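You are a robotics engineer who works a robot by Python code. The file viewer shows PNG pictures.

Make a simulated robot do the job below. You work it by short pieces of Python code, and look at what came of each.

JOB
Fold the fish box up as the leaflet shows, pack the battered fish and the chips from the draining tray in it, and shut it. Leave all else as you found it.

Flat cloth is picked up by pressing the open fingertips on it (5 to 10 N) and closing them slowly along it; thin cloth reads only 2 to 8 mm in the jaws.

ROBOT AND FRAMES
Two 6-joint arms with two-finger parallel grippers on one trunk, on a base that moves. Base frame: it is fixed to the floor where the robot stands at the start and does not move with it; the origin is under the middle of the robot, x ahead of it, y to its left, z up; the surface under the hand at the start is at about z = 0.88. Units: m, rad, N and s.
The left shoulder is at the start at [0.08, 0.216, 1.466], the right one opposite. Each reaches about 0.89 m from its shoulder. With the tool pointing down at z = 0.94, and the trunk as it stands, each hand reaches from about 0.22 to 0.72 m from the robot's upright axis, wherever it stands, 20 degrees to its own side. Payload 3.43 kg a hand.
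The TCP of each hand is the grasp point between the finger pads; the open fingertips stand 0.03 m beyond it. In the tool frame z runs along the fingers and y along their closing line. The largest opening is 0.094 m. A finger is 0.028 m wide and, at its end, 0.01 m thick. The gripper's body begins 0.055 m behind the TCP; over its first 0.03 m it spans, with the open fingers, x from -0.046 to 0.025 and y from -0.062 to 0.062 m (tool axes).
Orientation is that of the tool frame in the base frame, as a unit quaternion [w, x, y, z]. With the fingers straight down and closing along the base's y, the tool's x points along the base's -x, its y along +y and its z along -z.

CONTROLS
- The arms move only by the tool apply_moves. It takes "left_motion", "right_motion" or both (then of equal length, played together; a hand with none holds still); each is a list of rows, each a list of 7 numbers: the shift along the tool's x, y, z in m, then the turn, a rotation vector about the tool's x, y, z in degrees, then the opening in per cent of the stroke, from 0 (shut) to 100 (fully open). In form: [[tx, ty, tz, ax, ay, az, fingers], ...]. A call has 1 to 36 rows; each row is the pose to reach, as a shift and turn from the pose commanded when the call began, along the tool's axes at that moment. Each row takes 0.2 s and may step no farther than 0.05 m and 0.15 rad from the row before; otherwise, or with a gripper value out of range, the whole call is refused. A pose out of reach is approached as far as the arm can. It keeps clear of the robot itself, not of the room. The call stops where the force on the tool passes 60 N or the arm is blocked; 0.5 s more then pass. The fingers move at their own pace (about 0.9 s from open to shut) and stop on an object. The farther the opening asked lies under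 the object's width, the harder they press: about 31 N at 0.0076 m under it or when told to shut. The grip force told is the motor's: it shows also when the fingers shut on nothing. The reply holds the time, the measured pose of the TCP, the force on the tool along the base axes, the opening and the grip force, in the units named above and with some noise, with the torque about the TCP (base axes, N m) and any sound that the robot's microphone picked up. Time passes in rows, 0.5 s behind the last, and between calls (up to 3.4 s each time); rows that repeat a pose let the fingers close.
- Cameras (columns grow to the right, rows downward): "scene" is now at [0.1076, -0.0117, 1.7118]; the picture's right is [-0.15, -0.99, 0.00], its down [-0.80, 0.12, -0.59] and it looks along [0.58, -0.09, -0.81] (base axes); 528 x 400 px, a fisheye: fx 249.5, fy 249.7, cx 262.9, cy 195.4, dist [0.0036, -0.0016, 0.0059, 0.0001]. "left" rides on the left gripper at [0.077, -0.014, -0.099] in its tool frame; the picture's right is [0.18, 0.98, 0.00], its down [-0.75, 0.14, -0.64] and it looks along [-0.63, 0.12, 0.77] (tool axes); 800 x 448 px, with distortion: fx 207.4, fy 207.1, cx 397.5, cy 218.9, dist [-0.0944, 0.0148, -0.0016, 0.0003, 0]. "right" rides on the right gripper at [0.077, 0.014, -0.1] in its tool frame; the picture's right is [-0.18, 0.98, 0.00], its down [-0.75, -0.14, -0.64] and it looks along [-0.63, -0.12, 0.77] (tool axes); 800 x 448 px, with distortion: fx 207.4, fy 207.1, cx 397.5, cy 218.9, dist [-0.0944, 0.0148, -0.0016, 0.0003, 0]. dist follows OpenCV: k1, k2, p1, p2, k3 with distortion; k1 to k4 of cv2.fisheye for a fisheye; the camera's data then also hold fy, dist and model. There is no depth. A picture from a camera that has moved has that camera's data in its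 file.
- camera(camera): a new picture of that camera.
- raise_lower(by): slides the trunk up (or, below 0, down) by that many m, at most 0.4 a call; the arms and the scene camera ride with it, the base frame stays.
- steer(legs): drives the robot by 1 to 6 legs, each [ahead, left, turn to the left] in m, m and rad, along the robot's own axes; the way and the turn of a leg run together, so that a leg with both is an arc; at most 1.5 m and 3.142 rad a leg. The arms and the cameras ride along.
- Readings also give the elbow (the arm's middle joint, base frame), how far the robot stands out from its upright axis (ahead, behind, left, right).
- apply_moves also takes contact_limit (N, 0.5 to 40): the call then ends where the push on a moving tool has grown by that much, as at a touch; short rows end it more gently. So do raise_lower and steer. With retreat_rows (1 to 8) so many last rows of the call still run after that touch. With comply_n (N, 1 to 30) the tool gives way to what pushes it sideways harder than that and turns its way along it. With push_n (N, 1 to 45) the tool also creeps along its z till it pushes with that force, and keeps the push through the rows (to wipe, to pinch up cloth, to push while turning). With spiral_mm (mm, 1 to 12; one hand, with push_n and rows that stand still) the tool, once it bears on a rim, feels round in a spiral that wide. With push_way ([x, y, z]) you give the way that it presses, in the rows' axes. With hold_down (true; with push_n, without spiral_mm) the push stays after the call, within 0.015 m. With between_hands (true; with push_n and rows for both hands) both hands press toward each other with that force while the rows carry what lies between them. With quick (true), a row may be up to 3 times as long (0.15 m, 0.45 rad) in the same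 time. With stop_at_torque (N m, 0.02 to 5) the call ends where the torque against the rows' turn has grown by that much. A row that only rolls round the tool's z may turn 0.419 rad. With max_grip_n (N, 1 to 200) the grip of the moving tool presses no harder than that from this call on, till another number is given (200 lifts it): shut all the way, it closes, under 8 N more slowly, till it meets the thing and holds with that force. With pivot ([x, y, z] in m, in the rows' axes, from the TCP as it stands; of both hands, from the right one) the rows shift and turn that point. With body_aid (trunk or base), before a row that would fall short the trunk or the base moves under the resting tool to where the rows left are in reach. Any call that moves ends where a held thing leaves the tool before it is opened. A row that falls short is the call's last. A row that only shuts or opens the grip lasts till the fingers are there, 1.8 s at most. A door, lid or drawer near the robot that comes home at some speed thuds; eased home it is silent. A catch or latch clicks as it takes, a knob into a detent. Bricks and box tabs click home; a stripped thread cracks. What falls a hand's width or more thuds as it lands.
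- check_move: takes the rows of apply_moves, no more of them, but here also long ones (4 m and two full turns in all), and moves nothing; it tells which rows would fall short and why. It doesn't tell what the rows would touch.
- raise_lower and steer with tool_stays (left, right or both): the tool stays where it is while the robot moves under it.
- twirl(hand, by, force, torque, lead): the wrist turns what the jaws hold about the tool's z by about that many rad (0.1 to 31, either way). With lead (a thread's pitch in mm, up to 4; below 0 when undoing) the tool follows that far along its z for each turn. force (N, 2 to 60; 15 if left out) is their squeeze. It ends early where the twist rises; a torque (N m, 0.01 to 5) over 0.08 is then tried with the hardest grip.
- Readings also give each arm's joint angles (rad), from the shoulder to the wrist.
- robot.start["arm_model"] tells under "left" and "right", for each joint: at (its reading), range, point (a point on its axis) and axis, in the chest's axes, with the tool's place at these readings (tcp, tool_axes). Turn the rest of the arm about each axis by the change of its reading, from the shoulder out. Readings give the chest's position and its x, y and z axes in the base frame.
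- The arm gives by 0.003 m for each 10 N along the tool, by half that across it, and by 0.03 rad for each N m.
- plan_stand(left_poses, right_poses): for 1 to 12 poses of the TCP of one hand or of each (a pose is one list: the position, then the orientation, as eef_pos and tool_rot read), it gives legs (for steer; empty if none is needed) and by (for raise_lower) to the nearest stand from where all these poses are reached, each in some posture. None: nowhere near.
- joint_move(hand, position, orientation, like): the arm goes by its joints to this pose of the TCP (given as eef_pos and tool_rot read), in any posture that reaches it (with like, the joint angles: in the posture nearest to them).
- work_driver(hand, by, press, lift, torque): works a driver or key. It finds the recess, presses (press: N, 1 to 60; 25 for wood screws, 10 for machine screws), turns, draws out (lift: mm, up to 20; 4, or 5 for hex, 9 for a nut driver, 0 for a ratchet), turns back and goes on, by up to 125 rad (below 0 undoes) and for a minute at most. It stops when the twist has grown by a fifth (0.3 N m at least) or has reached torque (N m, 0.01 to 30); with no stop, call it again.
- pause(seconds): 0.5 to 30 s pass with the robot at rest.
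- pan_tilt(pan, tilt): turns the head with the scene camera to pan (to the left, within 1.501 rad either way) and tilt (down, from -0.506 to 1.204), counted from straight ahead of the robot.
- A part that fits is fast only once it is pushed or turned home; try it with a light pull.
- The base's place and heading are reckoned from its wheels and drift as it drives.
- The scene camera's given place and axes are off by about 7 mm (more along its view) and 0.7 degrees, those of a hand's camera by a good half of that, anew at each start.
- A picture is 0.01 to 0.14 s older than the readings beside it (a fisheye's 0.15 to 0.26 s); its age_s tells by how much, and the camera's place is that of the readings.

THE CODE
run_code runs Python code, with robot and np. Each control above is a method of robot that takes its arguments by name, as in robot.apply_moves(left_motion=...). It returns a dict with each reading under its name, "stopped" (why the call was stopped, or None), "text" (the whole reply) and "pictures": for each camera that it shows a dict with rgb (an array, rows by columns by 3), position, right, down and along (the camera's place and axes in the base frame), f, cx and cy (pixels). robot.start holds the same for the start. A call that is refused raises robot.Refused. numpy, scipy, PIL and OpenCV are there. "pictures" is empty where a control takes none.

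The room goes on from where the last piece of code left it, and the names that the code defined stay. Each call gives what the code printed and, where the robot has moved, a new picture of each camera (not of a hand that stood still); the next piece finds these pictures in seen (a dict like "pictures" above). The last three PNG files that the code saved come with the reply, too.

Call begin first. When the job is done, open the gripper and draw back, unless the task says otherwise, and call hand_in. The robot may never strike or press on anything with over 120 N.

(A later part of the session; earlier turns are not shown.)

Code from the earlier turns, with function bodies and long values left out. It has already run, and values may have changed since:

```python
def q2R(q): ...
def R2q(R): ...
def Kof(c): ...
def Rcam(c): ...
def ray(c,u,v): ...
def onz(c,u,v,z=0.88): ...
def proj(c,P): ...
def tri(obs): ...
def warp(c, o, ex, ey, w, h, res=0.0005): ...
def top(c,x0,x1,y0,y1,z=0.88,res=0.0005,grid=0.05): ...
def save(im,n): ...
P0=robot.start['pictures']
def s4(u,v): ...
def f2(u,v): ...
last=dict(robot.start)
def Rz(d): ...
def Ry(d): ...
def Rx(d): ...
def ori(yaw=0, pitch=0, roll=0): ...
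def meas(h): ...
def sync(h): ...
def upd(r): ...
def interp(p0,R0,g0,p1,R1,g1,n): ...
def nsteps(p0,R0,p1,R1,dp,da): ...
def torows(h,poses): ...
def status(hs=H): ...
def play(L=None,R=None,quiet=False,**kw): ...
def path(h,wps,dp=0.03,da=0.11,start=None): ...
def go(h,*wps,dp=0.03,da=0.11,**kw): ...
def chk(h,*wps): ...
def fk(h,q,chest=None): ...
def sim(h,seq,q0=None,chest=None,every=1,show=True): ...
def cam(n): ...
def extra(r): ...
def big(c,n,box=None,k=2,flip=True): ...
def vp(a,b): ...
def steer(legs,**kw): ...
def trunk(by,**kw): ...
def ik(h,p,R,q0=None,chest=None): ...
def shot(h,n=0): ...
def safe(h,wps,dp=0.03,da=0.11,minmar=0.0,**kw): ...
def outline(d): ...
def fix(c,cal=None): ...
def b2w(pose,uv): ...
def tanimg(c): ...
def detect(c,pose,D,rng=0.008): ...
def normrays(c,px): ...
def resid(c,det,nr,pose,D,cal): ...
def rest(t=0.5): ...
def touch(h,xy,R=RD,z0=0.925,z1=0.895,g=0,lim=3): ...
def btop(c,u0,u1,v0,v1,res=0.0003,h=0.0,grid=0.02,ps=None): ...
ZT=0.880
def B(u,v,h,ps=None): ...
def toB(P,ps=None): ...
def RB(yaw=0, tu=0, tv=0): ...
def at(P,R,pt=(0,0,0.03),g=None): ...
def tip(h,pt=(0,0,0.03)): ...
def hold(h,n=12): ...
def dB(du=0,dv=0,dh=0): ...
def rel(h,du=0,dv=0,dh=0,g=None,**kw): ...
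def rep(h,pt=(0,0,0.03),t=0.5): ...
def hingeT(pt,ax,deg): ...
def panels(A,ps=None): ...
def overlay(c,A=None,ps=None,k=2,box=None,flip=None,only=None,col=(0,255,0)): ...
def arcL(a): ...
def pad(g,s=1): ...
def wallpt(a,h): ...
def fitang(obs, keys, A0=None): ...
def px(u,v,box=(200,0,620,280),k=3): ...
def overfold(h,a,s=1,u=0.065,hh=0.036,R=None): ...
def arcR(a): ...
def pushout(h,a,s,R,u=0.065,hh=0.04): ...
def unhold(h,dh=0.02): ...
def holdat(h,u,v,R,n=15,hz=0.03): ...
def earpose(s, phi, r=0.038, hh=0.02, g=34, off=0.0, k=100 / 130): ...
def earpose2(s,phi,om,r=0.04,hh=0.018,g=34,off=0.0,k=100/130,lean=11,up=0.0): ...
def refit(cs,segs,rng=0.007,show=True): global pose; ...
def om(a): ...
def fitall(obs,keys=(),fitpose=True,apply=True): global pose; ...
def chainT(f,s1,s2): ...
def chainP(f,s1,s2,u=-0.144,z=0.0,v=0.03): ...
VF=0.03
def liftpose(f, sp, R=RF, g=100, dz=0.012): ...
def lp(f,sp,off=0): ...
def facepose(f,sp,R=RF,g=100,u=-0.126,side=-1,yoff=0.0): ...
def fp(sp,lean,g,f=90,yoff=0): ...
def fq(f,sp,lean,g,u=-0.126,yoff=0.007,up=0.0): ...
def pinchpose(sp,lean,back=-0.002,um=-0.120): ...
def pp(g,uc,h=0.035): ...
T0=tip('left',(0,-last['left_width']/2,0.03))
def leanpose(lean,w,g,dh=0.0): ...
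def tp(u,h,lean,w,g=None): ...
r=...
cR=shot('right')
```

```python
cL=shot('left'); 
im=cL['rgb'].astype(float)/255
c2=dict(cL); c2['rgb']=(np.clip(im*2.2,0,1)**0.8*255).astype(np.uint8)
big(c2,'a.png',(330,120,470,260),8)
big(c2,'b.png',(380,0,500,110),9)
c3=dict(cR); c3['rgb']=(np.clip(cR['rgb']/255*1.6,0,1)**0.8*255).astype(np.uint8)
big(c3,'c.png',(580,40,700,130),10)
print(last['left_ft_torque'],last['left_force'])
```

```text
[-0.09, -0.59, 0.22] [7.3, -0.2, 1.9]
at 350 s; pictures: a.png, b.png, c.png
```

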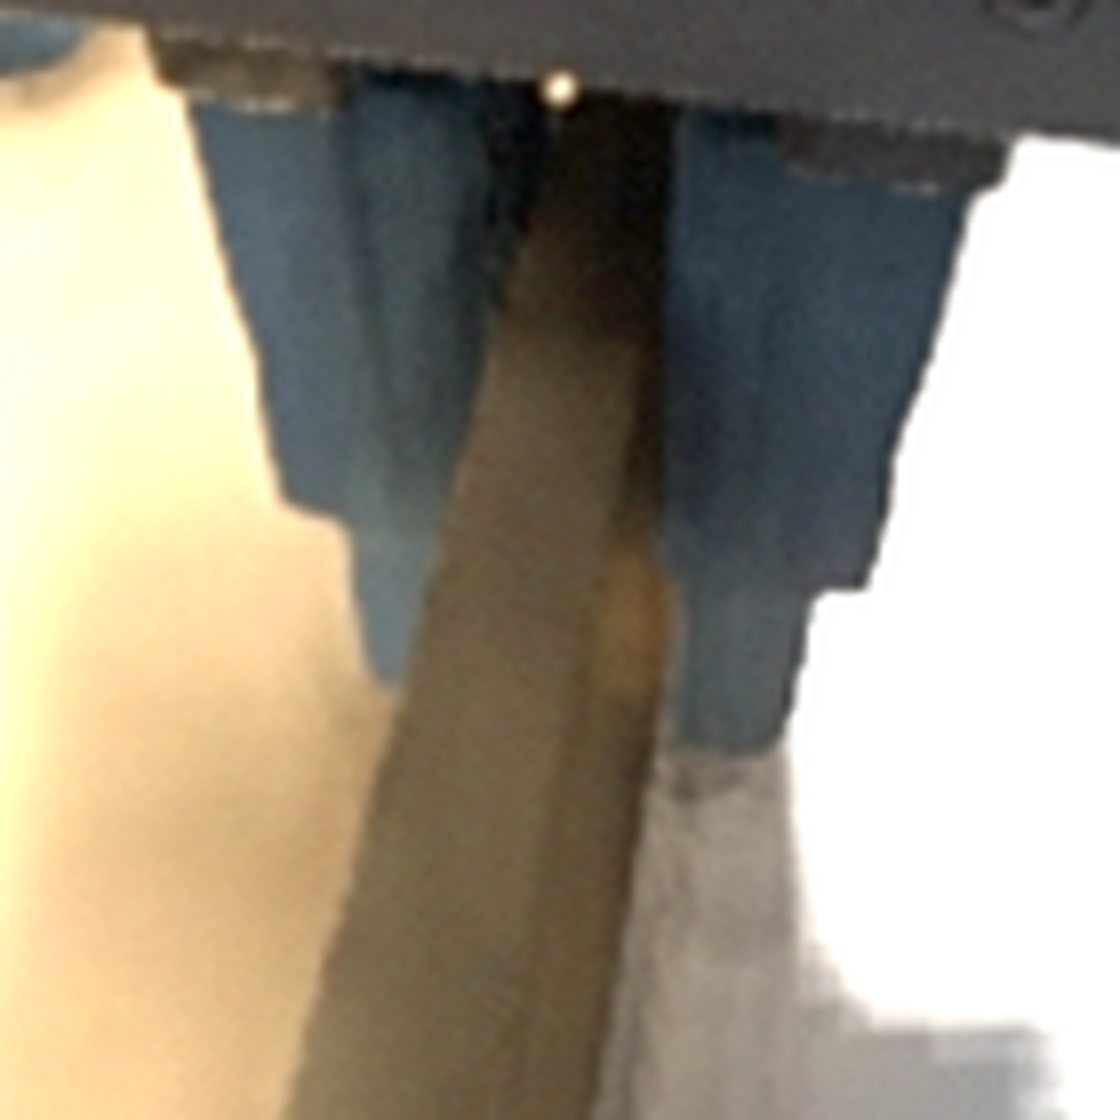

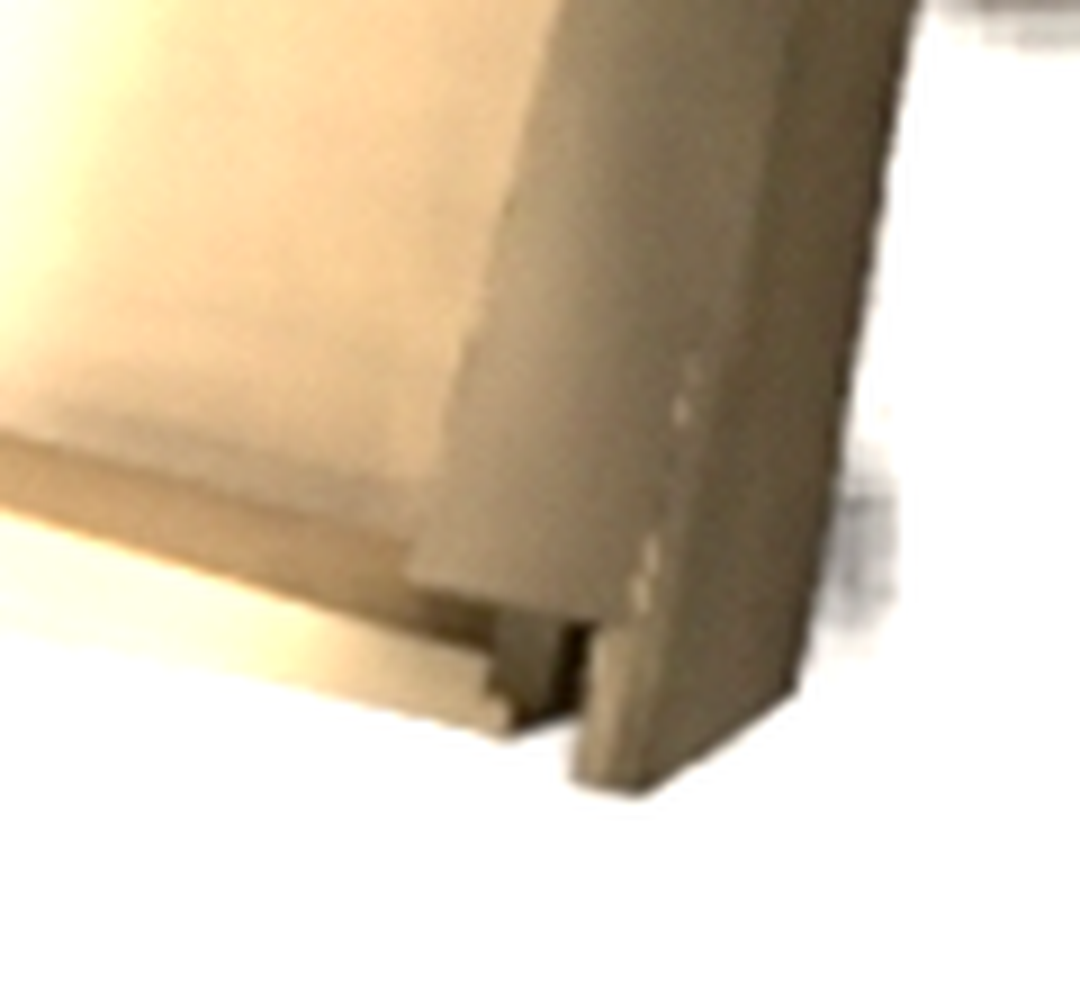

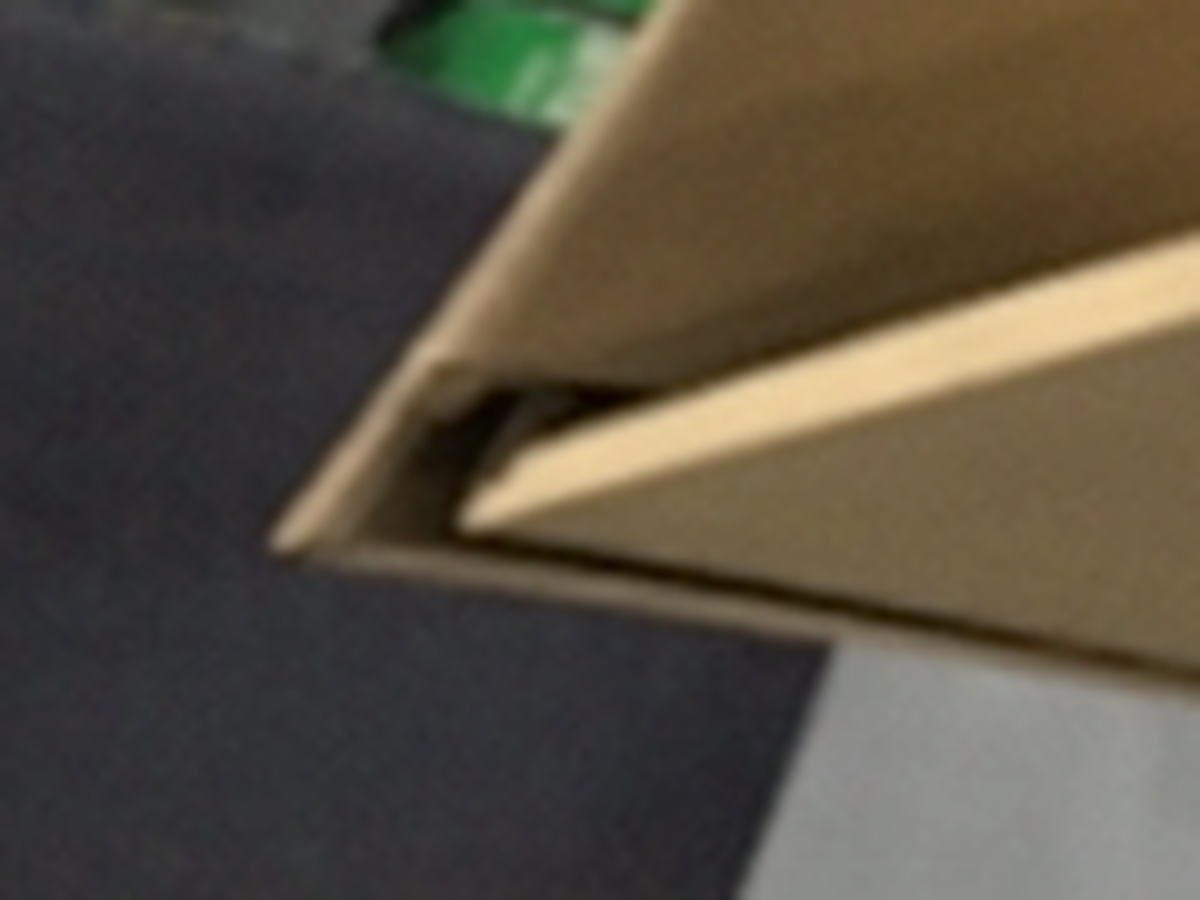

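```python
def stat(r=None):
    w=last['left_width']; print('w %.4f'%w,'lead',np.round(tip('left',(0,w/2,0.03))*1000,1),'trail',np.round(tip('left',(0,-w/2,0.03))*1000,1),'F',last['left_force'],'T',last['left_ft_torque'],'gf',last['left_finger_force'],'FR',last['right_force'],extra(r) if r else '')
stat(play(L=[tp(-0.004,0.0115,1,0.022)]*3,quiet=True))
stat(play(L=[tp(-0.007,0.0115,-2,0.024)]+[tp(-0.007,0.0115,-4,0.024)]*2,quiet=True))
stat(play(L=[tp(-0.006,0.0115,-4,0.019,14)]*4,quiet=True))
for lean,u in ((-2,-0.004),(0,-0.003),(2,-0.0025)):
    stat(play(L=[tp(u,0.012,lean,last['left_width']-0.001,5)]*3,quiet=True))
    if last['left_width']<0.0115: break
```

```text
w 0.0222 lead [14.9 28.4  9.8] trail [-7.3 28.4  9.6] F [-0.1, -0.6, 0.5] T [-0.04, -0.05, -0.01] gf 0.1 FR [0.5, -3.0, 22.5] 
w 0.0248 lead [13.9 28.9  8. ] trail [-10.8  28.9  10. ] F [-2.1, 0.7, 0.7] T [-0.03, -0.05, -0.01] gf 0.8 FR [0.1, -1.9, 20.9] 
w 0.0165 lead [10.7 30.3  8.6] trail [-5.7 30.1  9.5] F [-1.9, 2.0, -0.2] T [0.19, -0.64, 0.11] gf 13.7 FR [0.6, -3.0, 21.4] 
w 0.0130 lead [10.1 30.6  9.1] trail [-2.9 30.5  9.5] F [-0.3, 1.5, -0.1] T [0.14, -0.77, 0.11] gf 30.9 FR [2.0, -2.6, 21.9] 
w 0.0129 lead [ 9.  29.7  9.1] trail [-3.9 29.6  9.1] F [2.7, 2.3, -3.0] T [0.04, -0.25, 0.15] gf 29.8 FR [-0.4, -1.8, 23.4] 
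w 0.0129 lead [ 9.  29.5  9.1] trail [-3.9 29.4  9.1] F [6.8, -0.6, -3.6] T [0.16, 0.51, 0.25] gf 30.5 FR [-1.6, -1.0, 23.7]
at 356 s; pictures: scene, left
```

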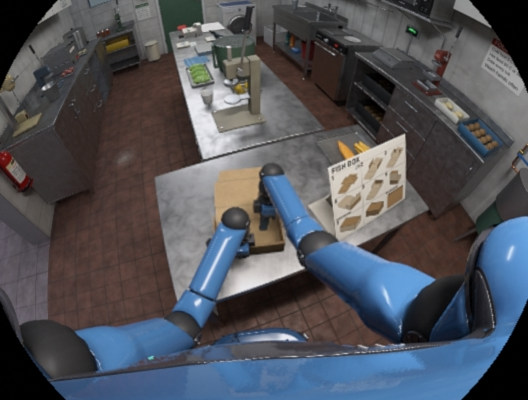

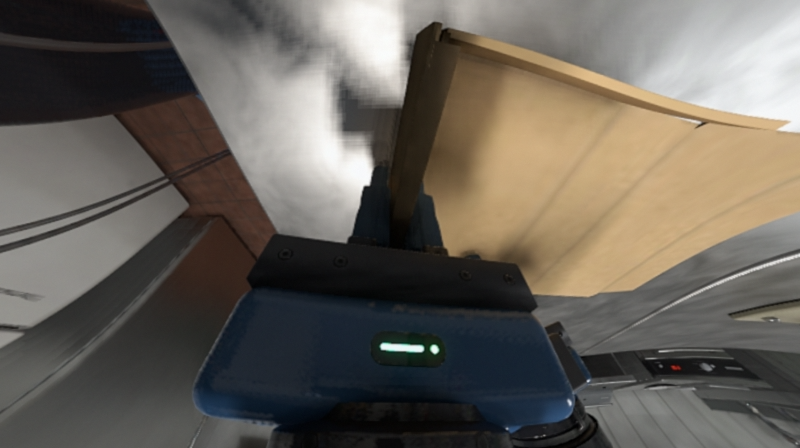

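```python
print(r['text'])
stat(play(L=[tp(-0.0035,0.0115,0,0.013,5)]*2,quiet=True))
r=play(L=[tp(-0.009,0.012,0,0.026)]*4,quiet=True); stat(r)
cL=shot('left');cR=shot('right')
big(cR,'b.png',(400,40,720,260),4); big(cL,'a.png',(300,0,600,260),4)
```

```text
clock: 349.8
left_eef_pos: [0.4912, 0.1532, 0.9222]
left_tool_rot: [0.018, 0.712, 0.702, 0.005]
left_force: [7.3, -0.2, 1.9]
left_mean force: [7.32, -0.02, 1.48]
left_ft_torque: [-0.09, -0.59, 0.22]
left_width: 0.0162
left_finger_force: 31.0
left_joint angles: [-0.517, 0.178, 0.0, 1.538, 0.002, -1.677, -1.066]
left_elbow: [0.2082, 0.3134, 1.1173]
right_eef_pos: [0.5905, 0.0641, 0.9145]
right_tool_rot: [-0.049, -0.697, 0.697, 0.158]
right_force: [-1.0, -3.0, 22.7]
right_mean force: [-1.27, -2.09, 23.62]
right_still pressing with: 22
right_ft_torque: [-0.22, 0.1, 0.02]
right_width: 0.0
right_finger_force: 22.0
right_joint angles: [-0.185, 0.586, 0.0, 0.85, 0.204, -1.7, -1.388]
right_elbow: [0.3472, -0.0244, 1.186]
left joints allow a turn about the tool's z of: [1.92, -4.014]
trunk travel left (down, up): [-0.799, 0.041]
robot x, y, heading: [0.0402, 0.1526, -0.002]
stands out: [0.663, 0.371, 0.324, 0.321]
chest position: [0.039, 0.1498, 1.4674]
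chest axes: [[1.0, -0.0017, 0.0015], [0.0017, 1.0, -0.0001], [-0.0015, 0.0001, 1.0]]
head pan, tilt: [-0.15, 0.941]
w 0.0129 lead [ 8.7 29.5  9. ] trail [-4.2 29.4  9. ] F [3.2, 0.2, 0.5] T [0.2, -0.23, 0.27] gf 30.3 FR [-0.7, -1.7, 22.6] 
w 0.0261 lead [15.1 30.   9.6] trail [-11.   30.1  10. ] F [-0.6, 0.9, 0.2] T [0.04, 0.03, 0.01] gf 0.1 FR [0.5, -2.5, 22.2]
at 357 s; pictures: scene, left, b.png, a.png
```

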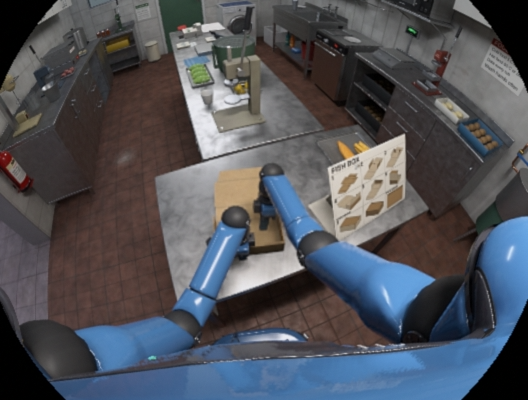

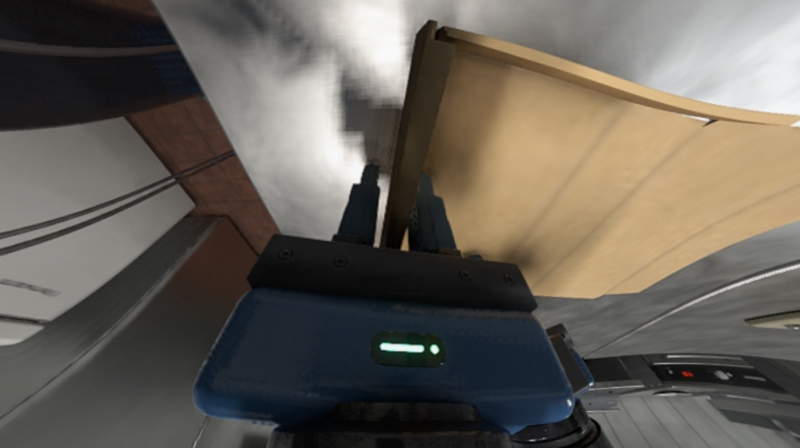

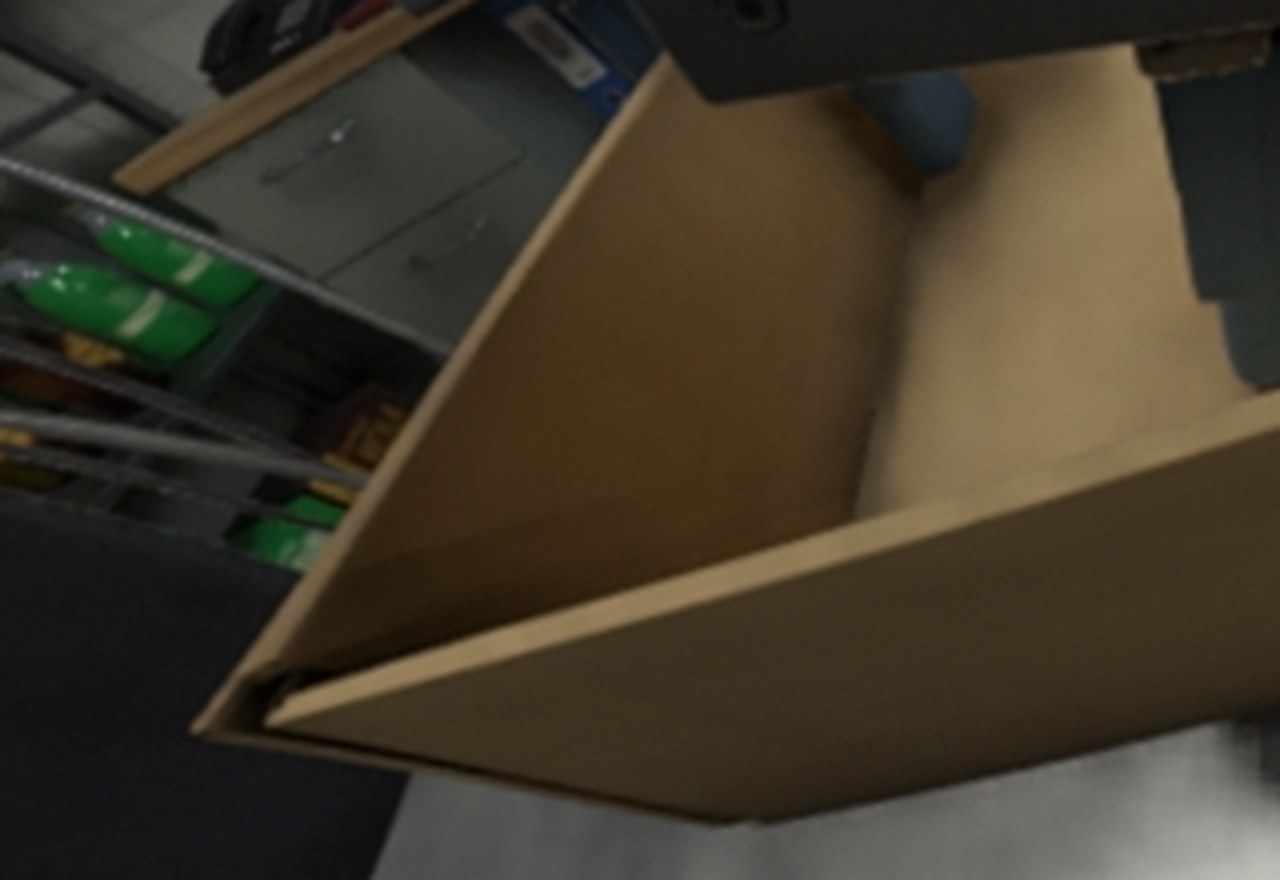

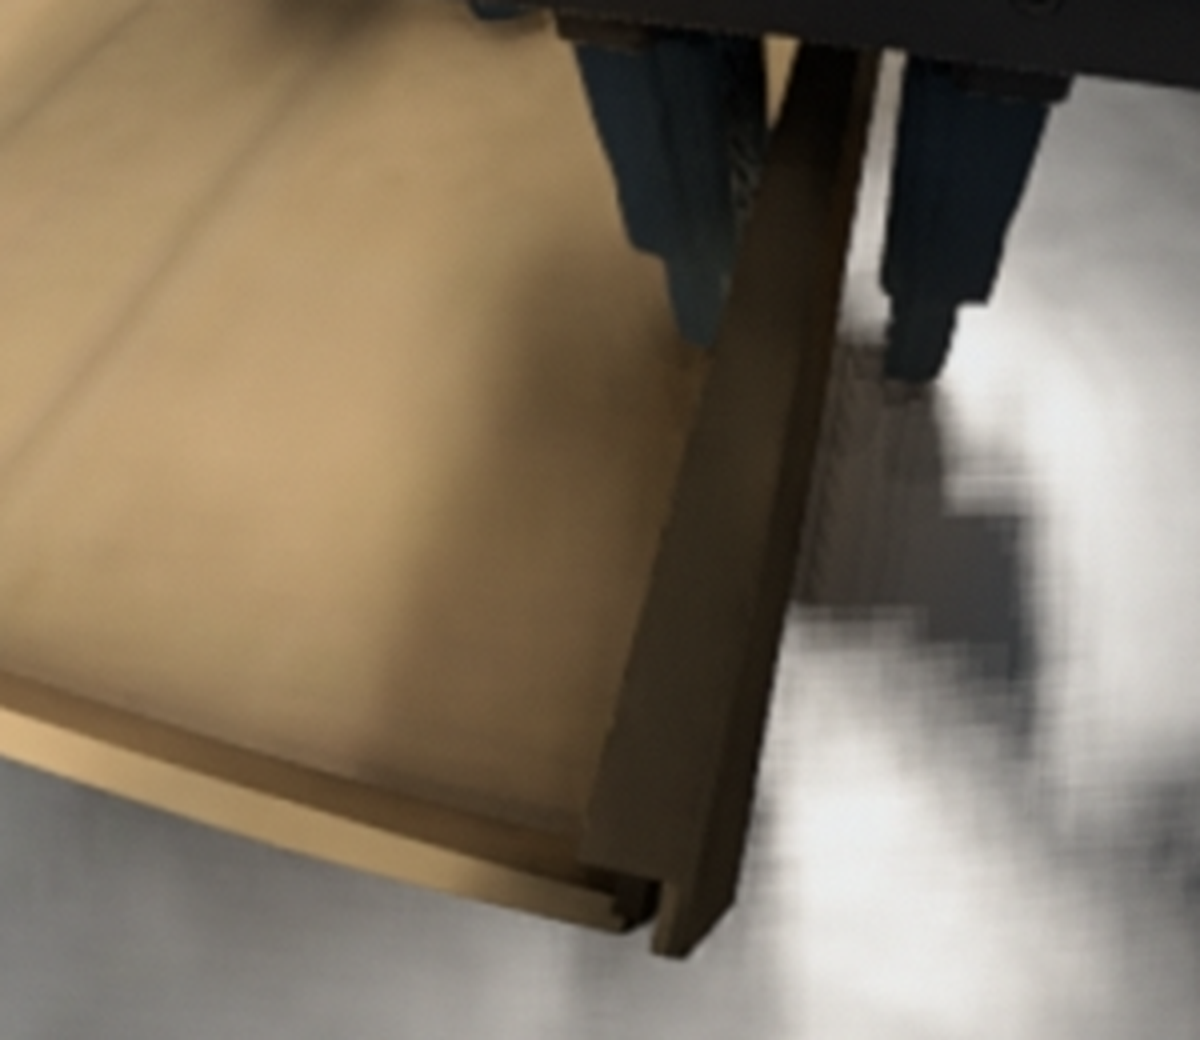

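```python
for u,v in ((580,860),(660,880),(652,950),(690,958),(795,50),(857,50)):
    q=px(u,v,(300,0,600,260),4); print((u,v),np.round(toB(onz(fix(cL),*q,ZT+0.072))*1000,1))
go('left',tp(-0.018,0.013,0,0.045),tp(-0.018,0.09,8,0.045),dp=0.012,quiet=True)
safe('left',[at(B(0.05,0.05,0.09),RB(-100,5,-3),g=0),at(B(0.05,0.06,0.012),RB(-100,-4,-3),g=0)],quiet=True)
c1=shot('left',0.5)
big(c1,'a.png',(180,0,460,240),4)
```

```text
(580, 860) [  4.4 114.9  72. ]
(660, 880) [ -1.5 114.9  72. ]
(652, 950) [ -2.  118.8  72. ]
(690, 958) [ -4.7 118.7  72. ]
(795, 50) [ 5.7 29.2 72. ]
(857, 50) [-2.3 27.6 72. ]
at 361 s; pictures: scene, left, a.png
```

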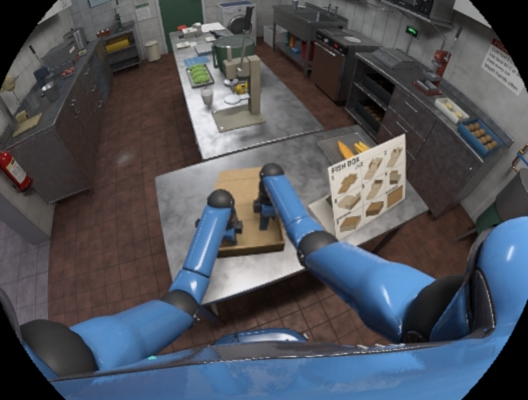

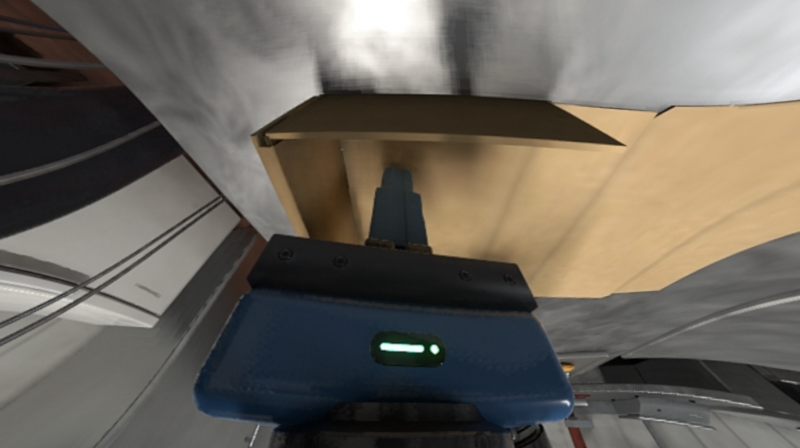

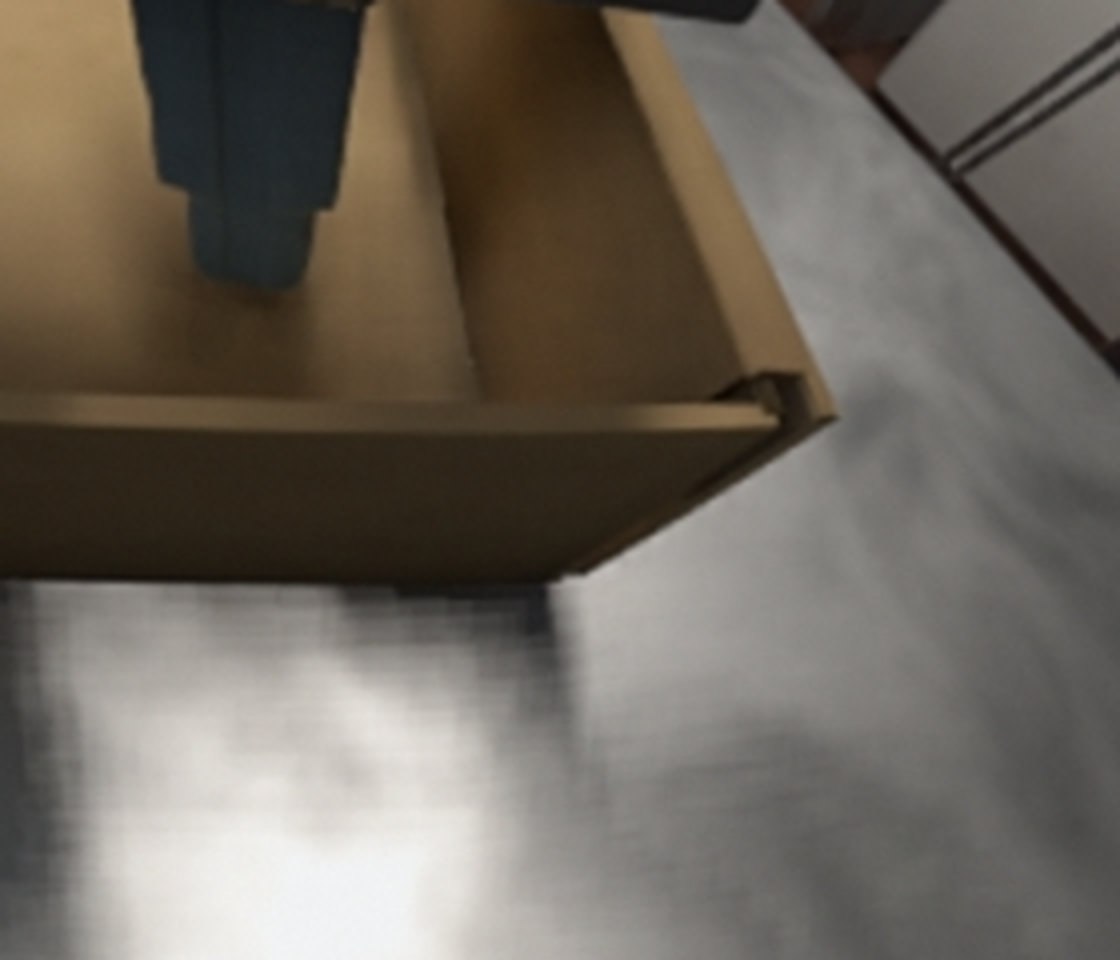

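```python
def avgshot(h,n=6):
    cs=[shot(h) for _ in range(n)]; c=dict(cs[-1]); c['rgb']=np.mean([x['rgb'] for x in cs],0).astype(np.uint8)
    c['position']=np.mean([x['position'] for x in cs],0); return c
def bright(c,k=1.8,gam=0.85):
    o=dict(c); o['rgb']=(np.clip(c['rgb']/255*k,0,1)**gam*255).astype(np.uint8); return o
c1=avgshot('left')
big(bright(c1,1.6),'a.png',(315,130,385,215),12)
save(btop(bright(c1,1.6),-0.02,0.05,0.0,0.125,res=0.0001,grid=0.01),'b.png')
```

```text
at 361 s; pictures: a.png, b.png
```

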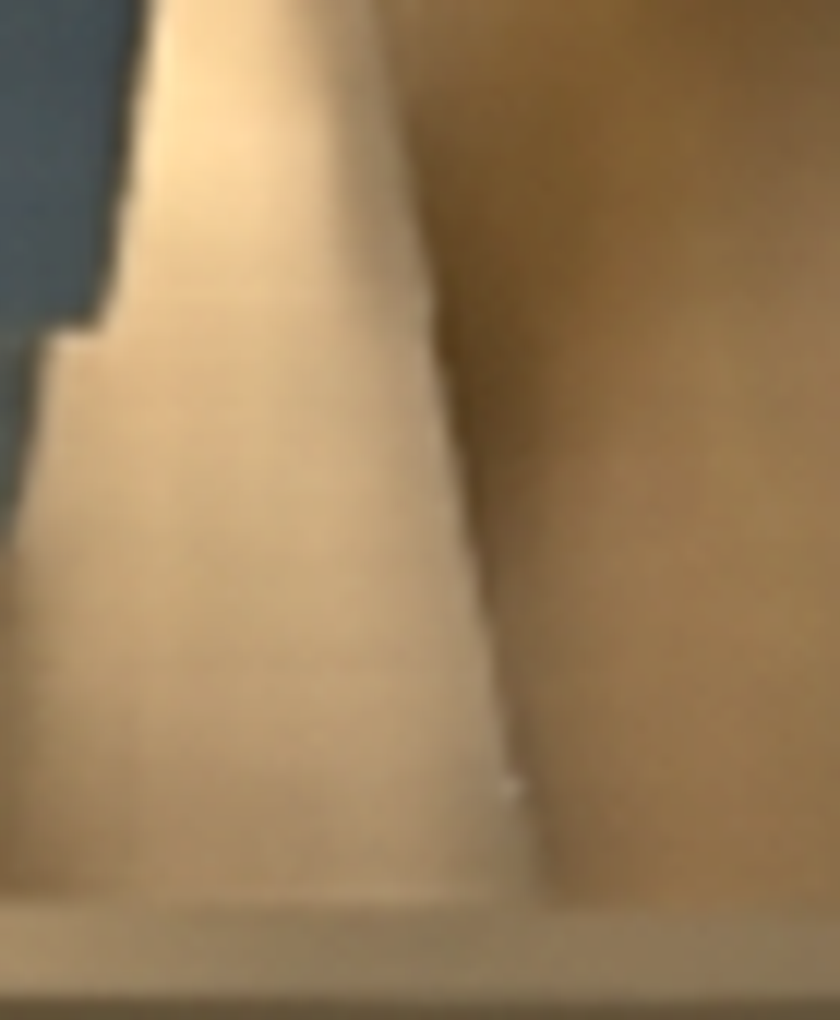

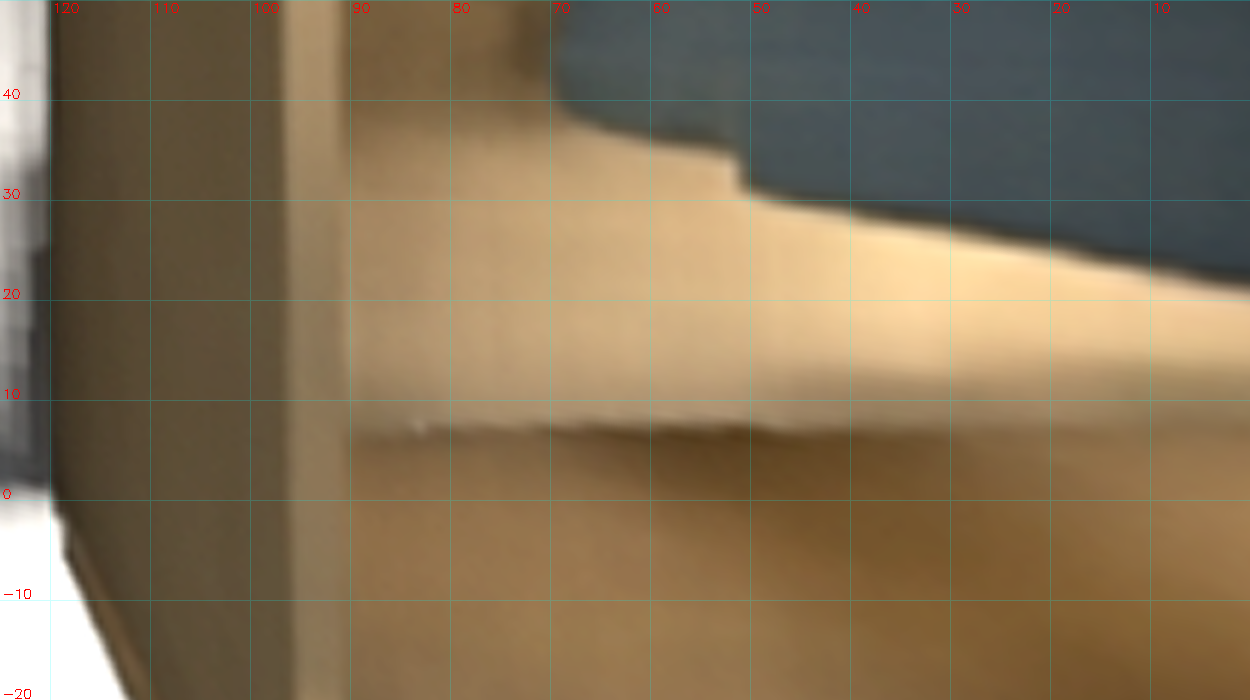

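```python
safe('left',[at(B(0.05,0.05,0.09),RB(-95,3,-3),g=0),tp(-0.012,0.09,3,0.03)],quiet=True); rest()
go('left',tp(-0.013,0.066,1,0.03),dp=0.008,quiet=True)
for g in (15,11,8):
    w=tp(-0.003,0.066,1,0.011,g); stat(play(L=[w]*4,quiet=True))
play(L=[tp(-0.013,0.066,1,0.03)]*3,quiet=True)
go('left',tp(-0.013,0.04,0,0.03),dp=0.008,quiet=True)
for g in (11,8):
    w=tp(-0.003,0.04,0,0.011,g); stat(play(L=[w]*5,quiet=True))
play(L=[tp(-0.013,0.04,0,0.03)]*3,quiet=True)
```

```text
w 0.0140 lead [ 9.  28.9 64.4] trail [-5.  28.9 64.4] F [-0.1, 0.3, 1.2] T [0.0, -0.02, 0.01] gf 0.1 FR [-0.6, -2.4, 24.1] 
w 0.0108 lead [ 8.  28.8 65.3] trail [-2.8 28.7 65.1] F [2.6, -1.2, 0.8] T [0.0, -0.09, 0.02] gf 1.4 FR [-2.8, -2.7, 25.2] 
w 0.0092 lead [ 7.1 28.6 65. ] trail [-2.1 28.6 65. ] F [2.9, -1.9, 0.5] T [-0.04, -0.08, 0.14] gf 8.4 FR [-1.4, 0.0, 25.0] heard: click, click
w 0.0136 lead [ 8.9 28.9 38. ] trail [-4.7 28.8 38.2] F [0.3, 1.4, 0.8] T [0.01, 0.0, 0.12] gf 12.8 FR [-1.5, -1.2, 24.0] 
w 0.0133 lead [ 8.7 28.9 38. ] trail [-4.6 28.8 38.2] F [-0.7, 0.5, 0.0] T [-0.04, -0.02, 0.29] gf 30.4 FR [-0.9, -0.8, 23.1]
at 376 s; pictures: scene, left
```

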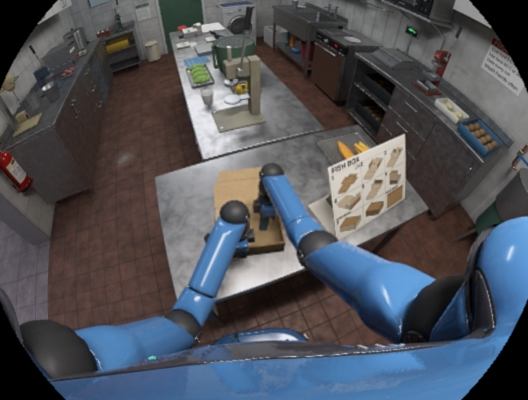

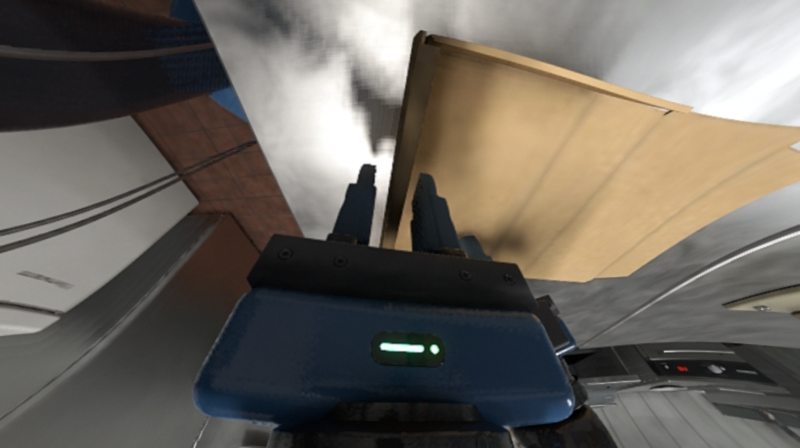

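```python
go('left',tp(-0.013,0.09,6,0.03),dp=0.012,quiet=True)
safe('left',[at(B(0.05,0.05,0.09),RB(-100,5,-3),g=0),at(B(0.05,0.06,0.012),RB(-100,-4,-3),g=0)],quiet=True)
rest(); c2=avgshot('left',3)
save(btop(bright(c2,1.6),-0.02,0.05,0.0,0.125,res=0.0001,grid=0.01),'b.png')
big(c2,'a.png',(180,0,460,240),4)
unhold('right',0.02)
safe('right',[at(B(0.09,-0.06,0.095),RB(80,-5,5),g=0),at(B(0.03,-0.12,0.10),RB(20,8,0),g=100)],quiet=True)
safe('left',[at(B(0.05,0.06,0.095),RB(-90,4,-3),g=0),at(B(0.05,0.09,0.11),RB(0,8,0),g=100)],quiet=True)
cL=shot('left',0.5);cR=shot('right')
```

```text
at 389 s; pictures: scene, right, left, b.png, a.png
```

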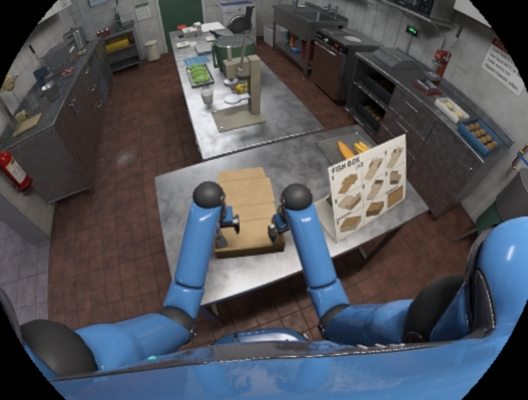

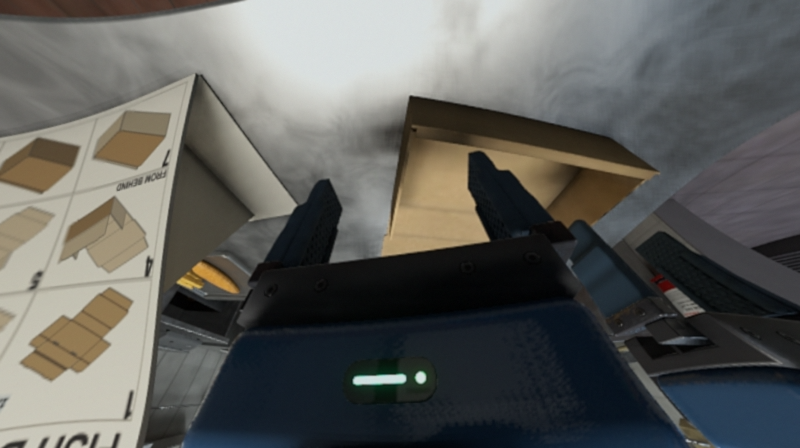

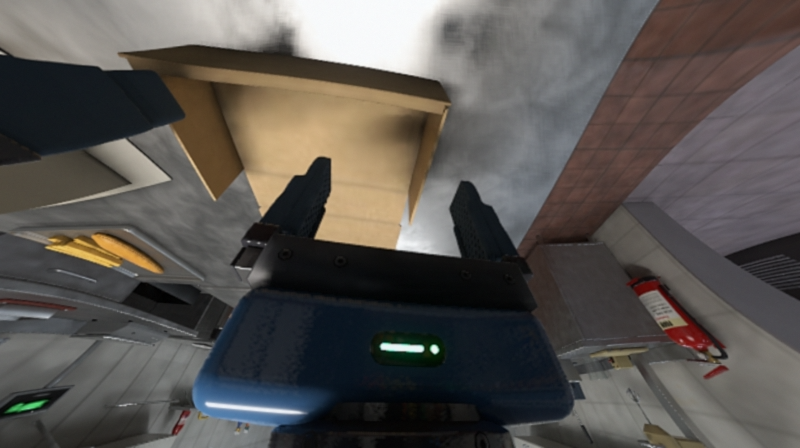

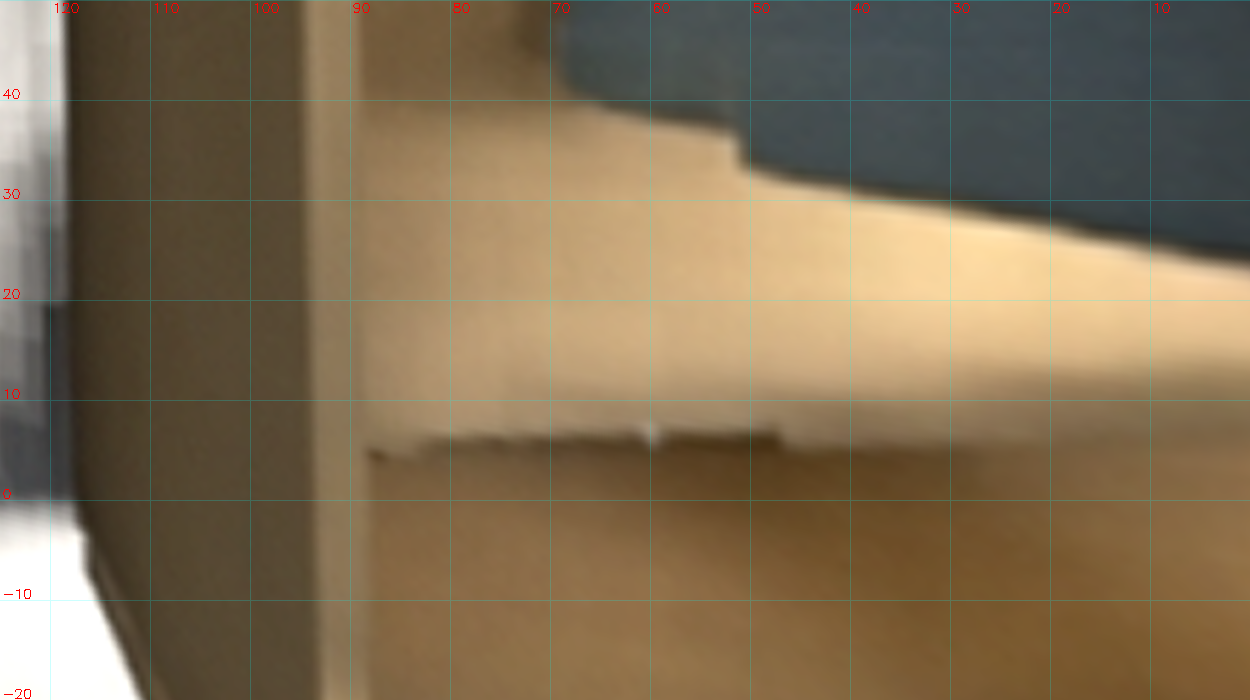

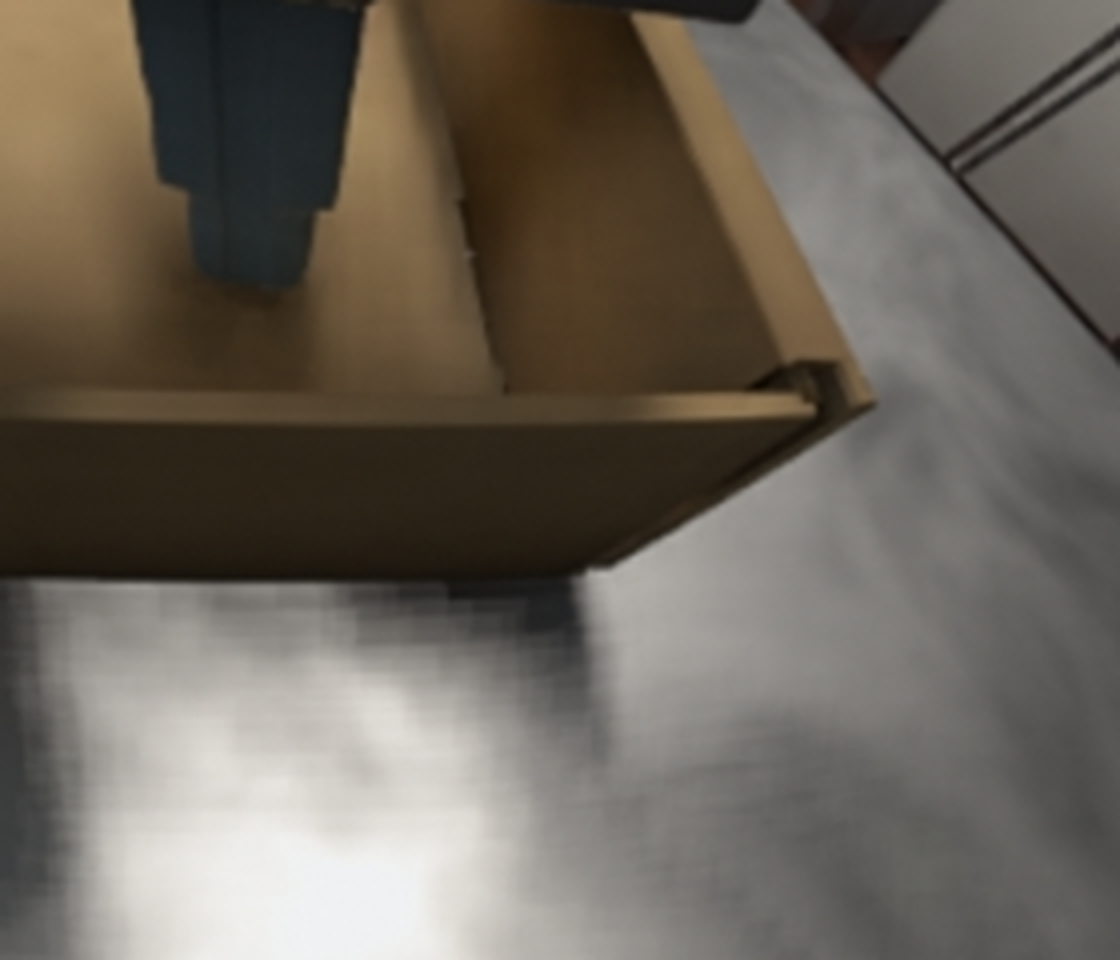

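```python
sc0=dict(P0['scene']); sc0['hand']='scene'
sc=cam('scene'); sc['hand']='scene'
save(top(sc,-0.2,1.8,-1.9,0.9,z=0.0,res=0.0025,grid=0.2),'a.png')
c=dict(P0['left']);c['hand']='left'
save(np.hstack([top(fix(c),0.7,1.15,-0.65,-0.15,z=0.895,res=0.0007),top(fix(cL),0.7,1.15,-0.65,-0.15,z=0.895,res=0.0007)]),'b.png')
save(top(sc,0.2,1.5,-1.5,0.6,z=0.88,res=0.0016,grid=0.1),'c.png')
```

```text
at 389 s; pictures: a.png, b.png, c.png
```

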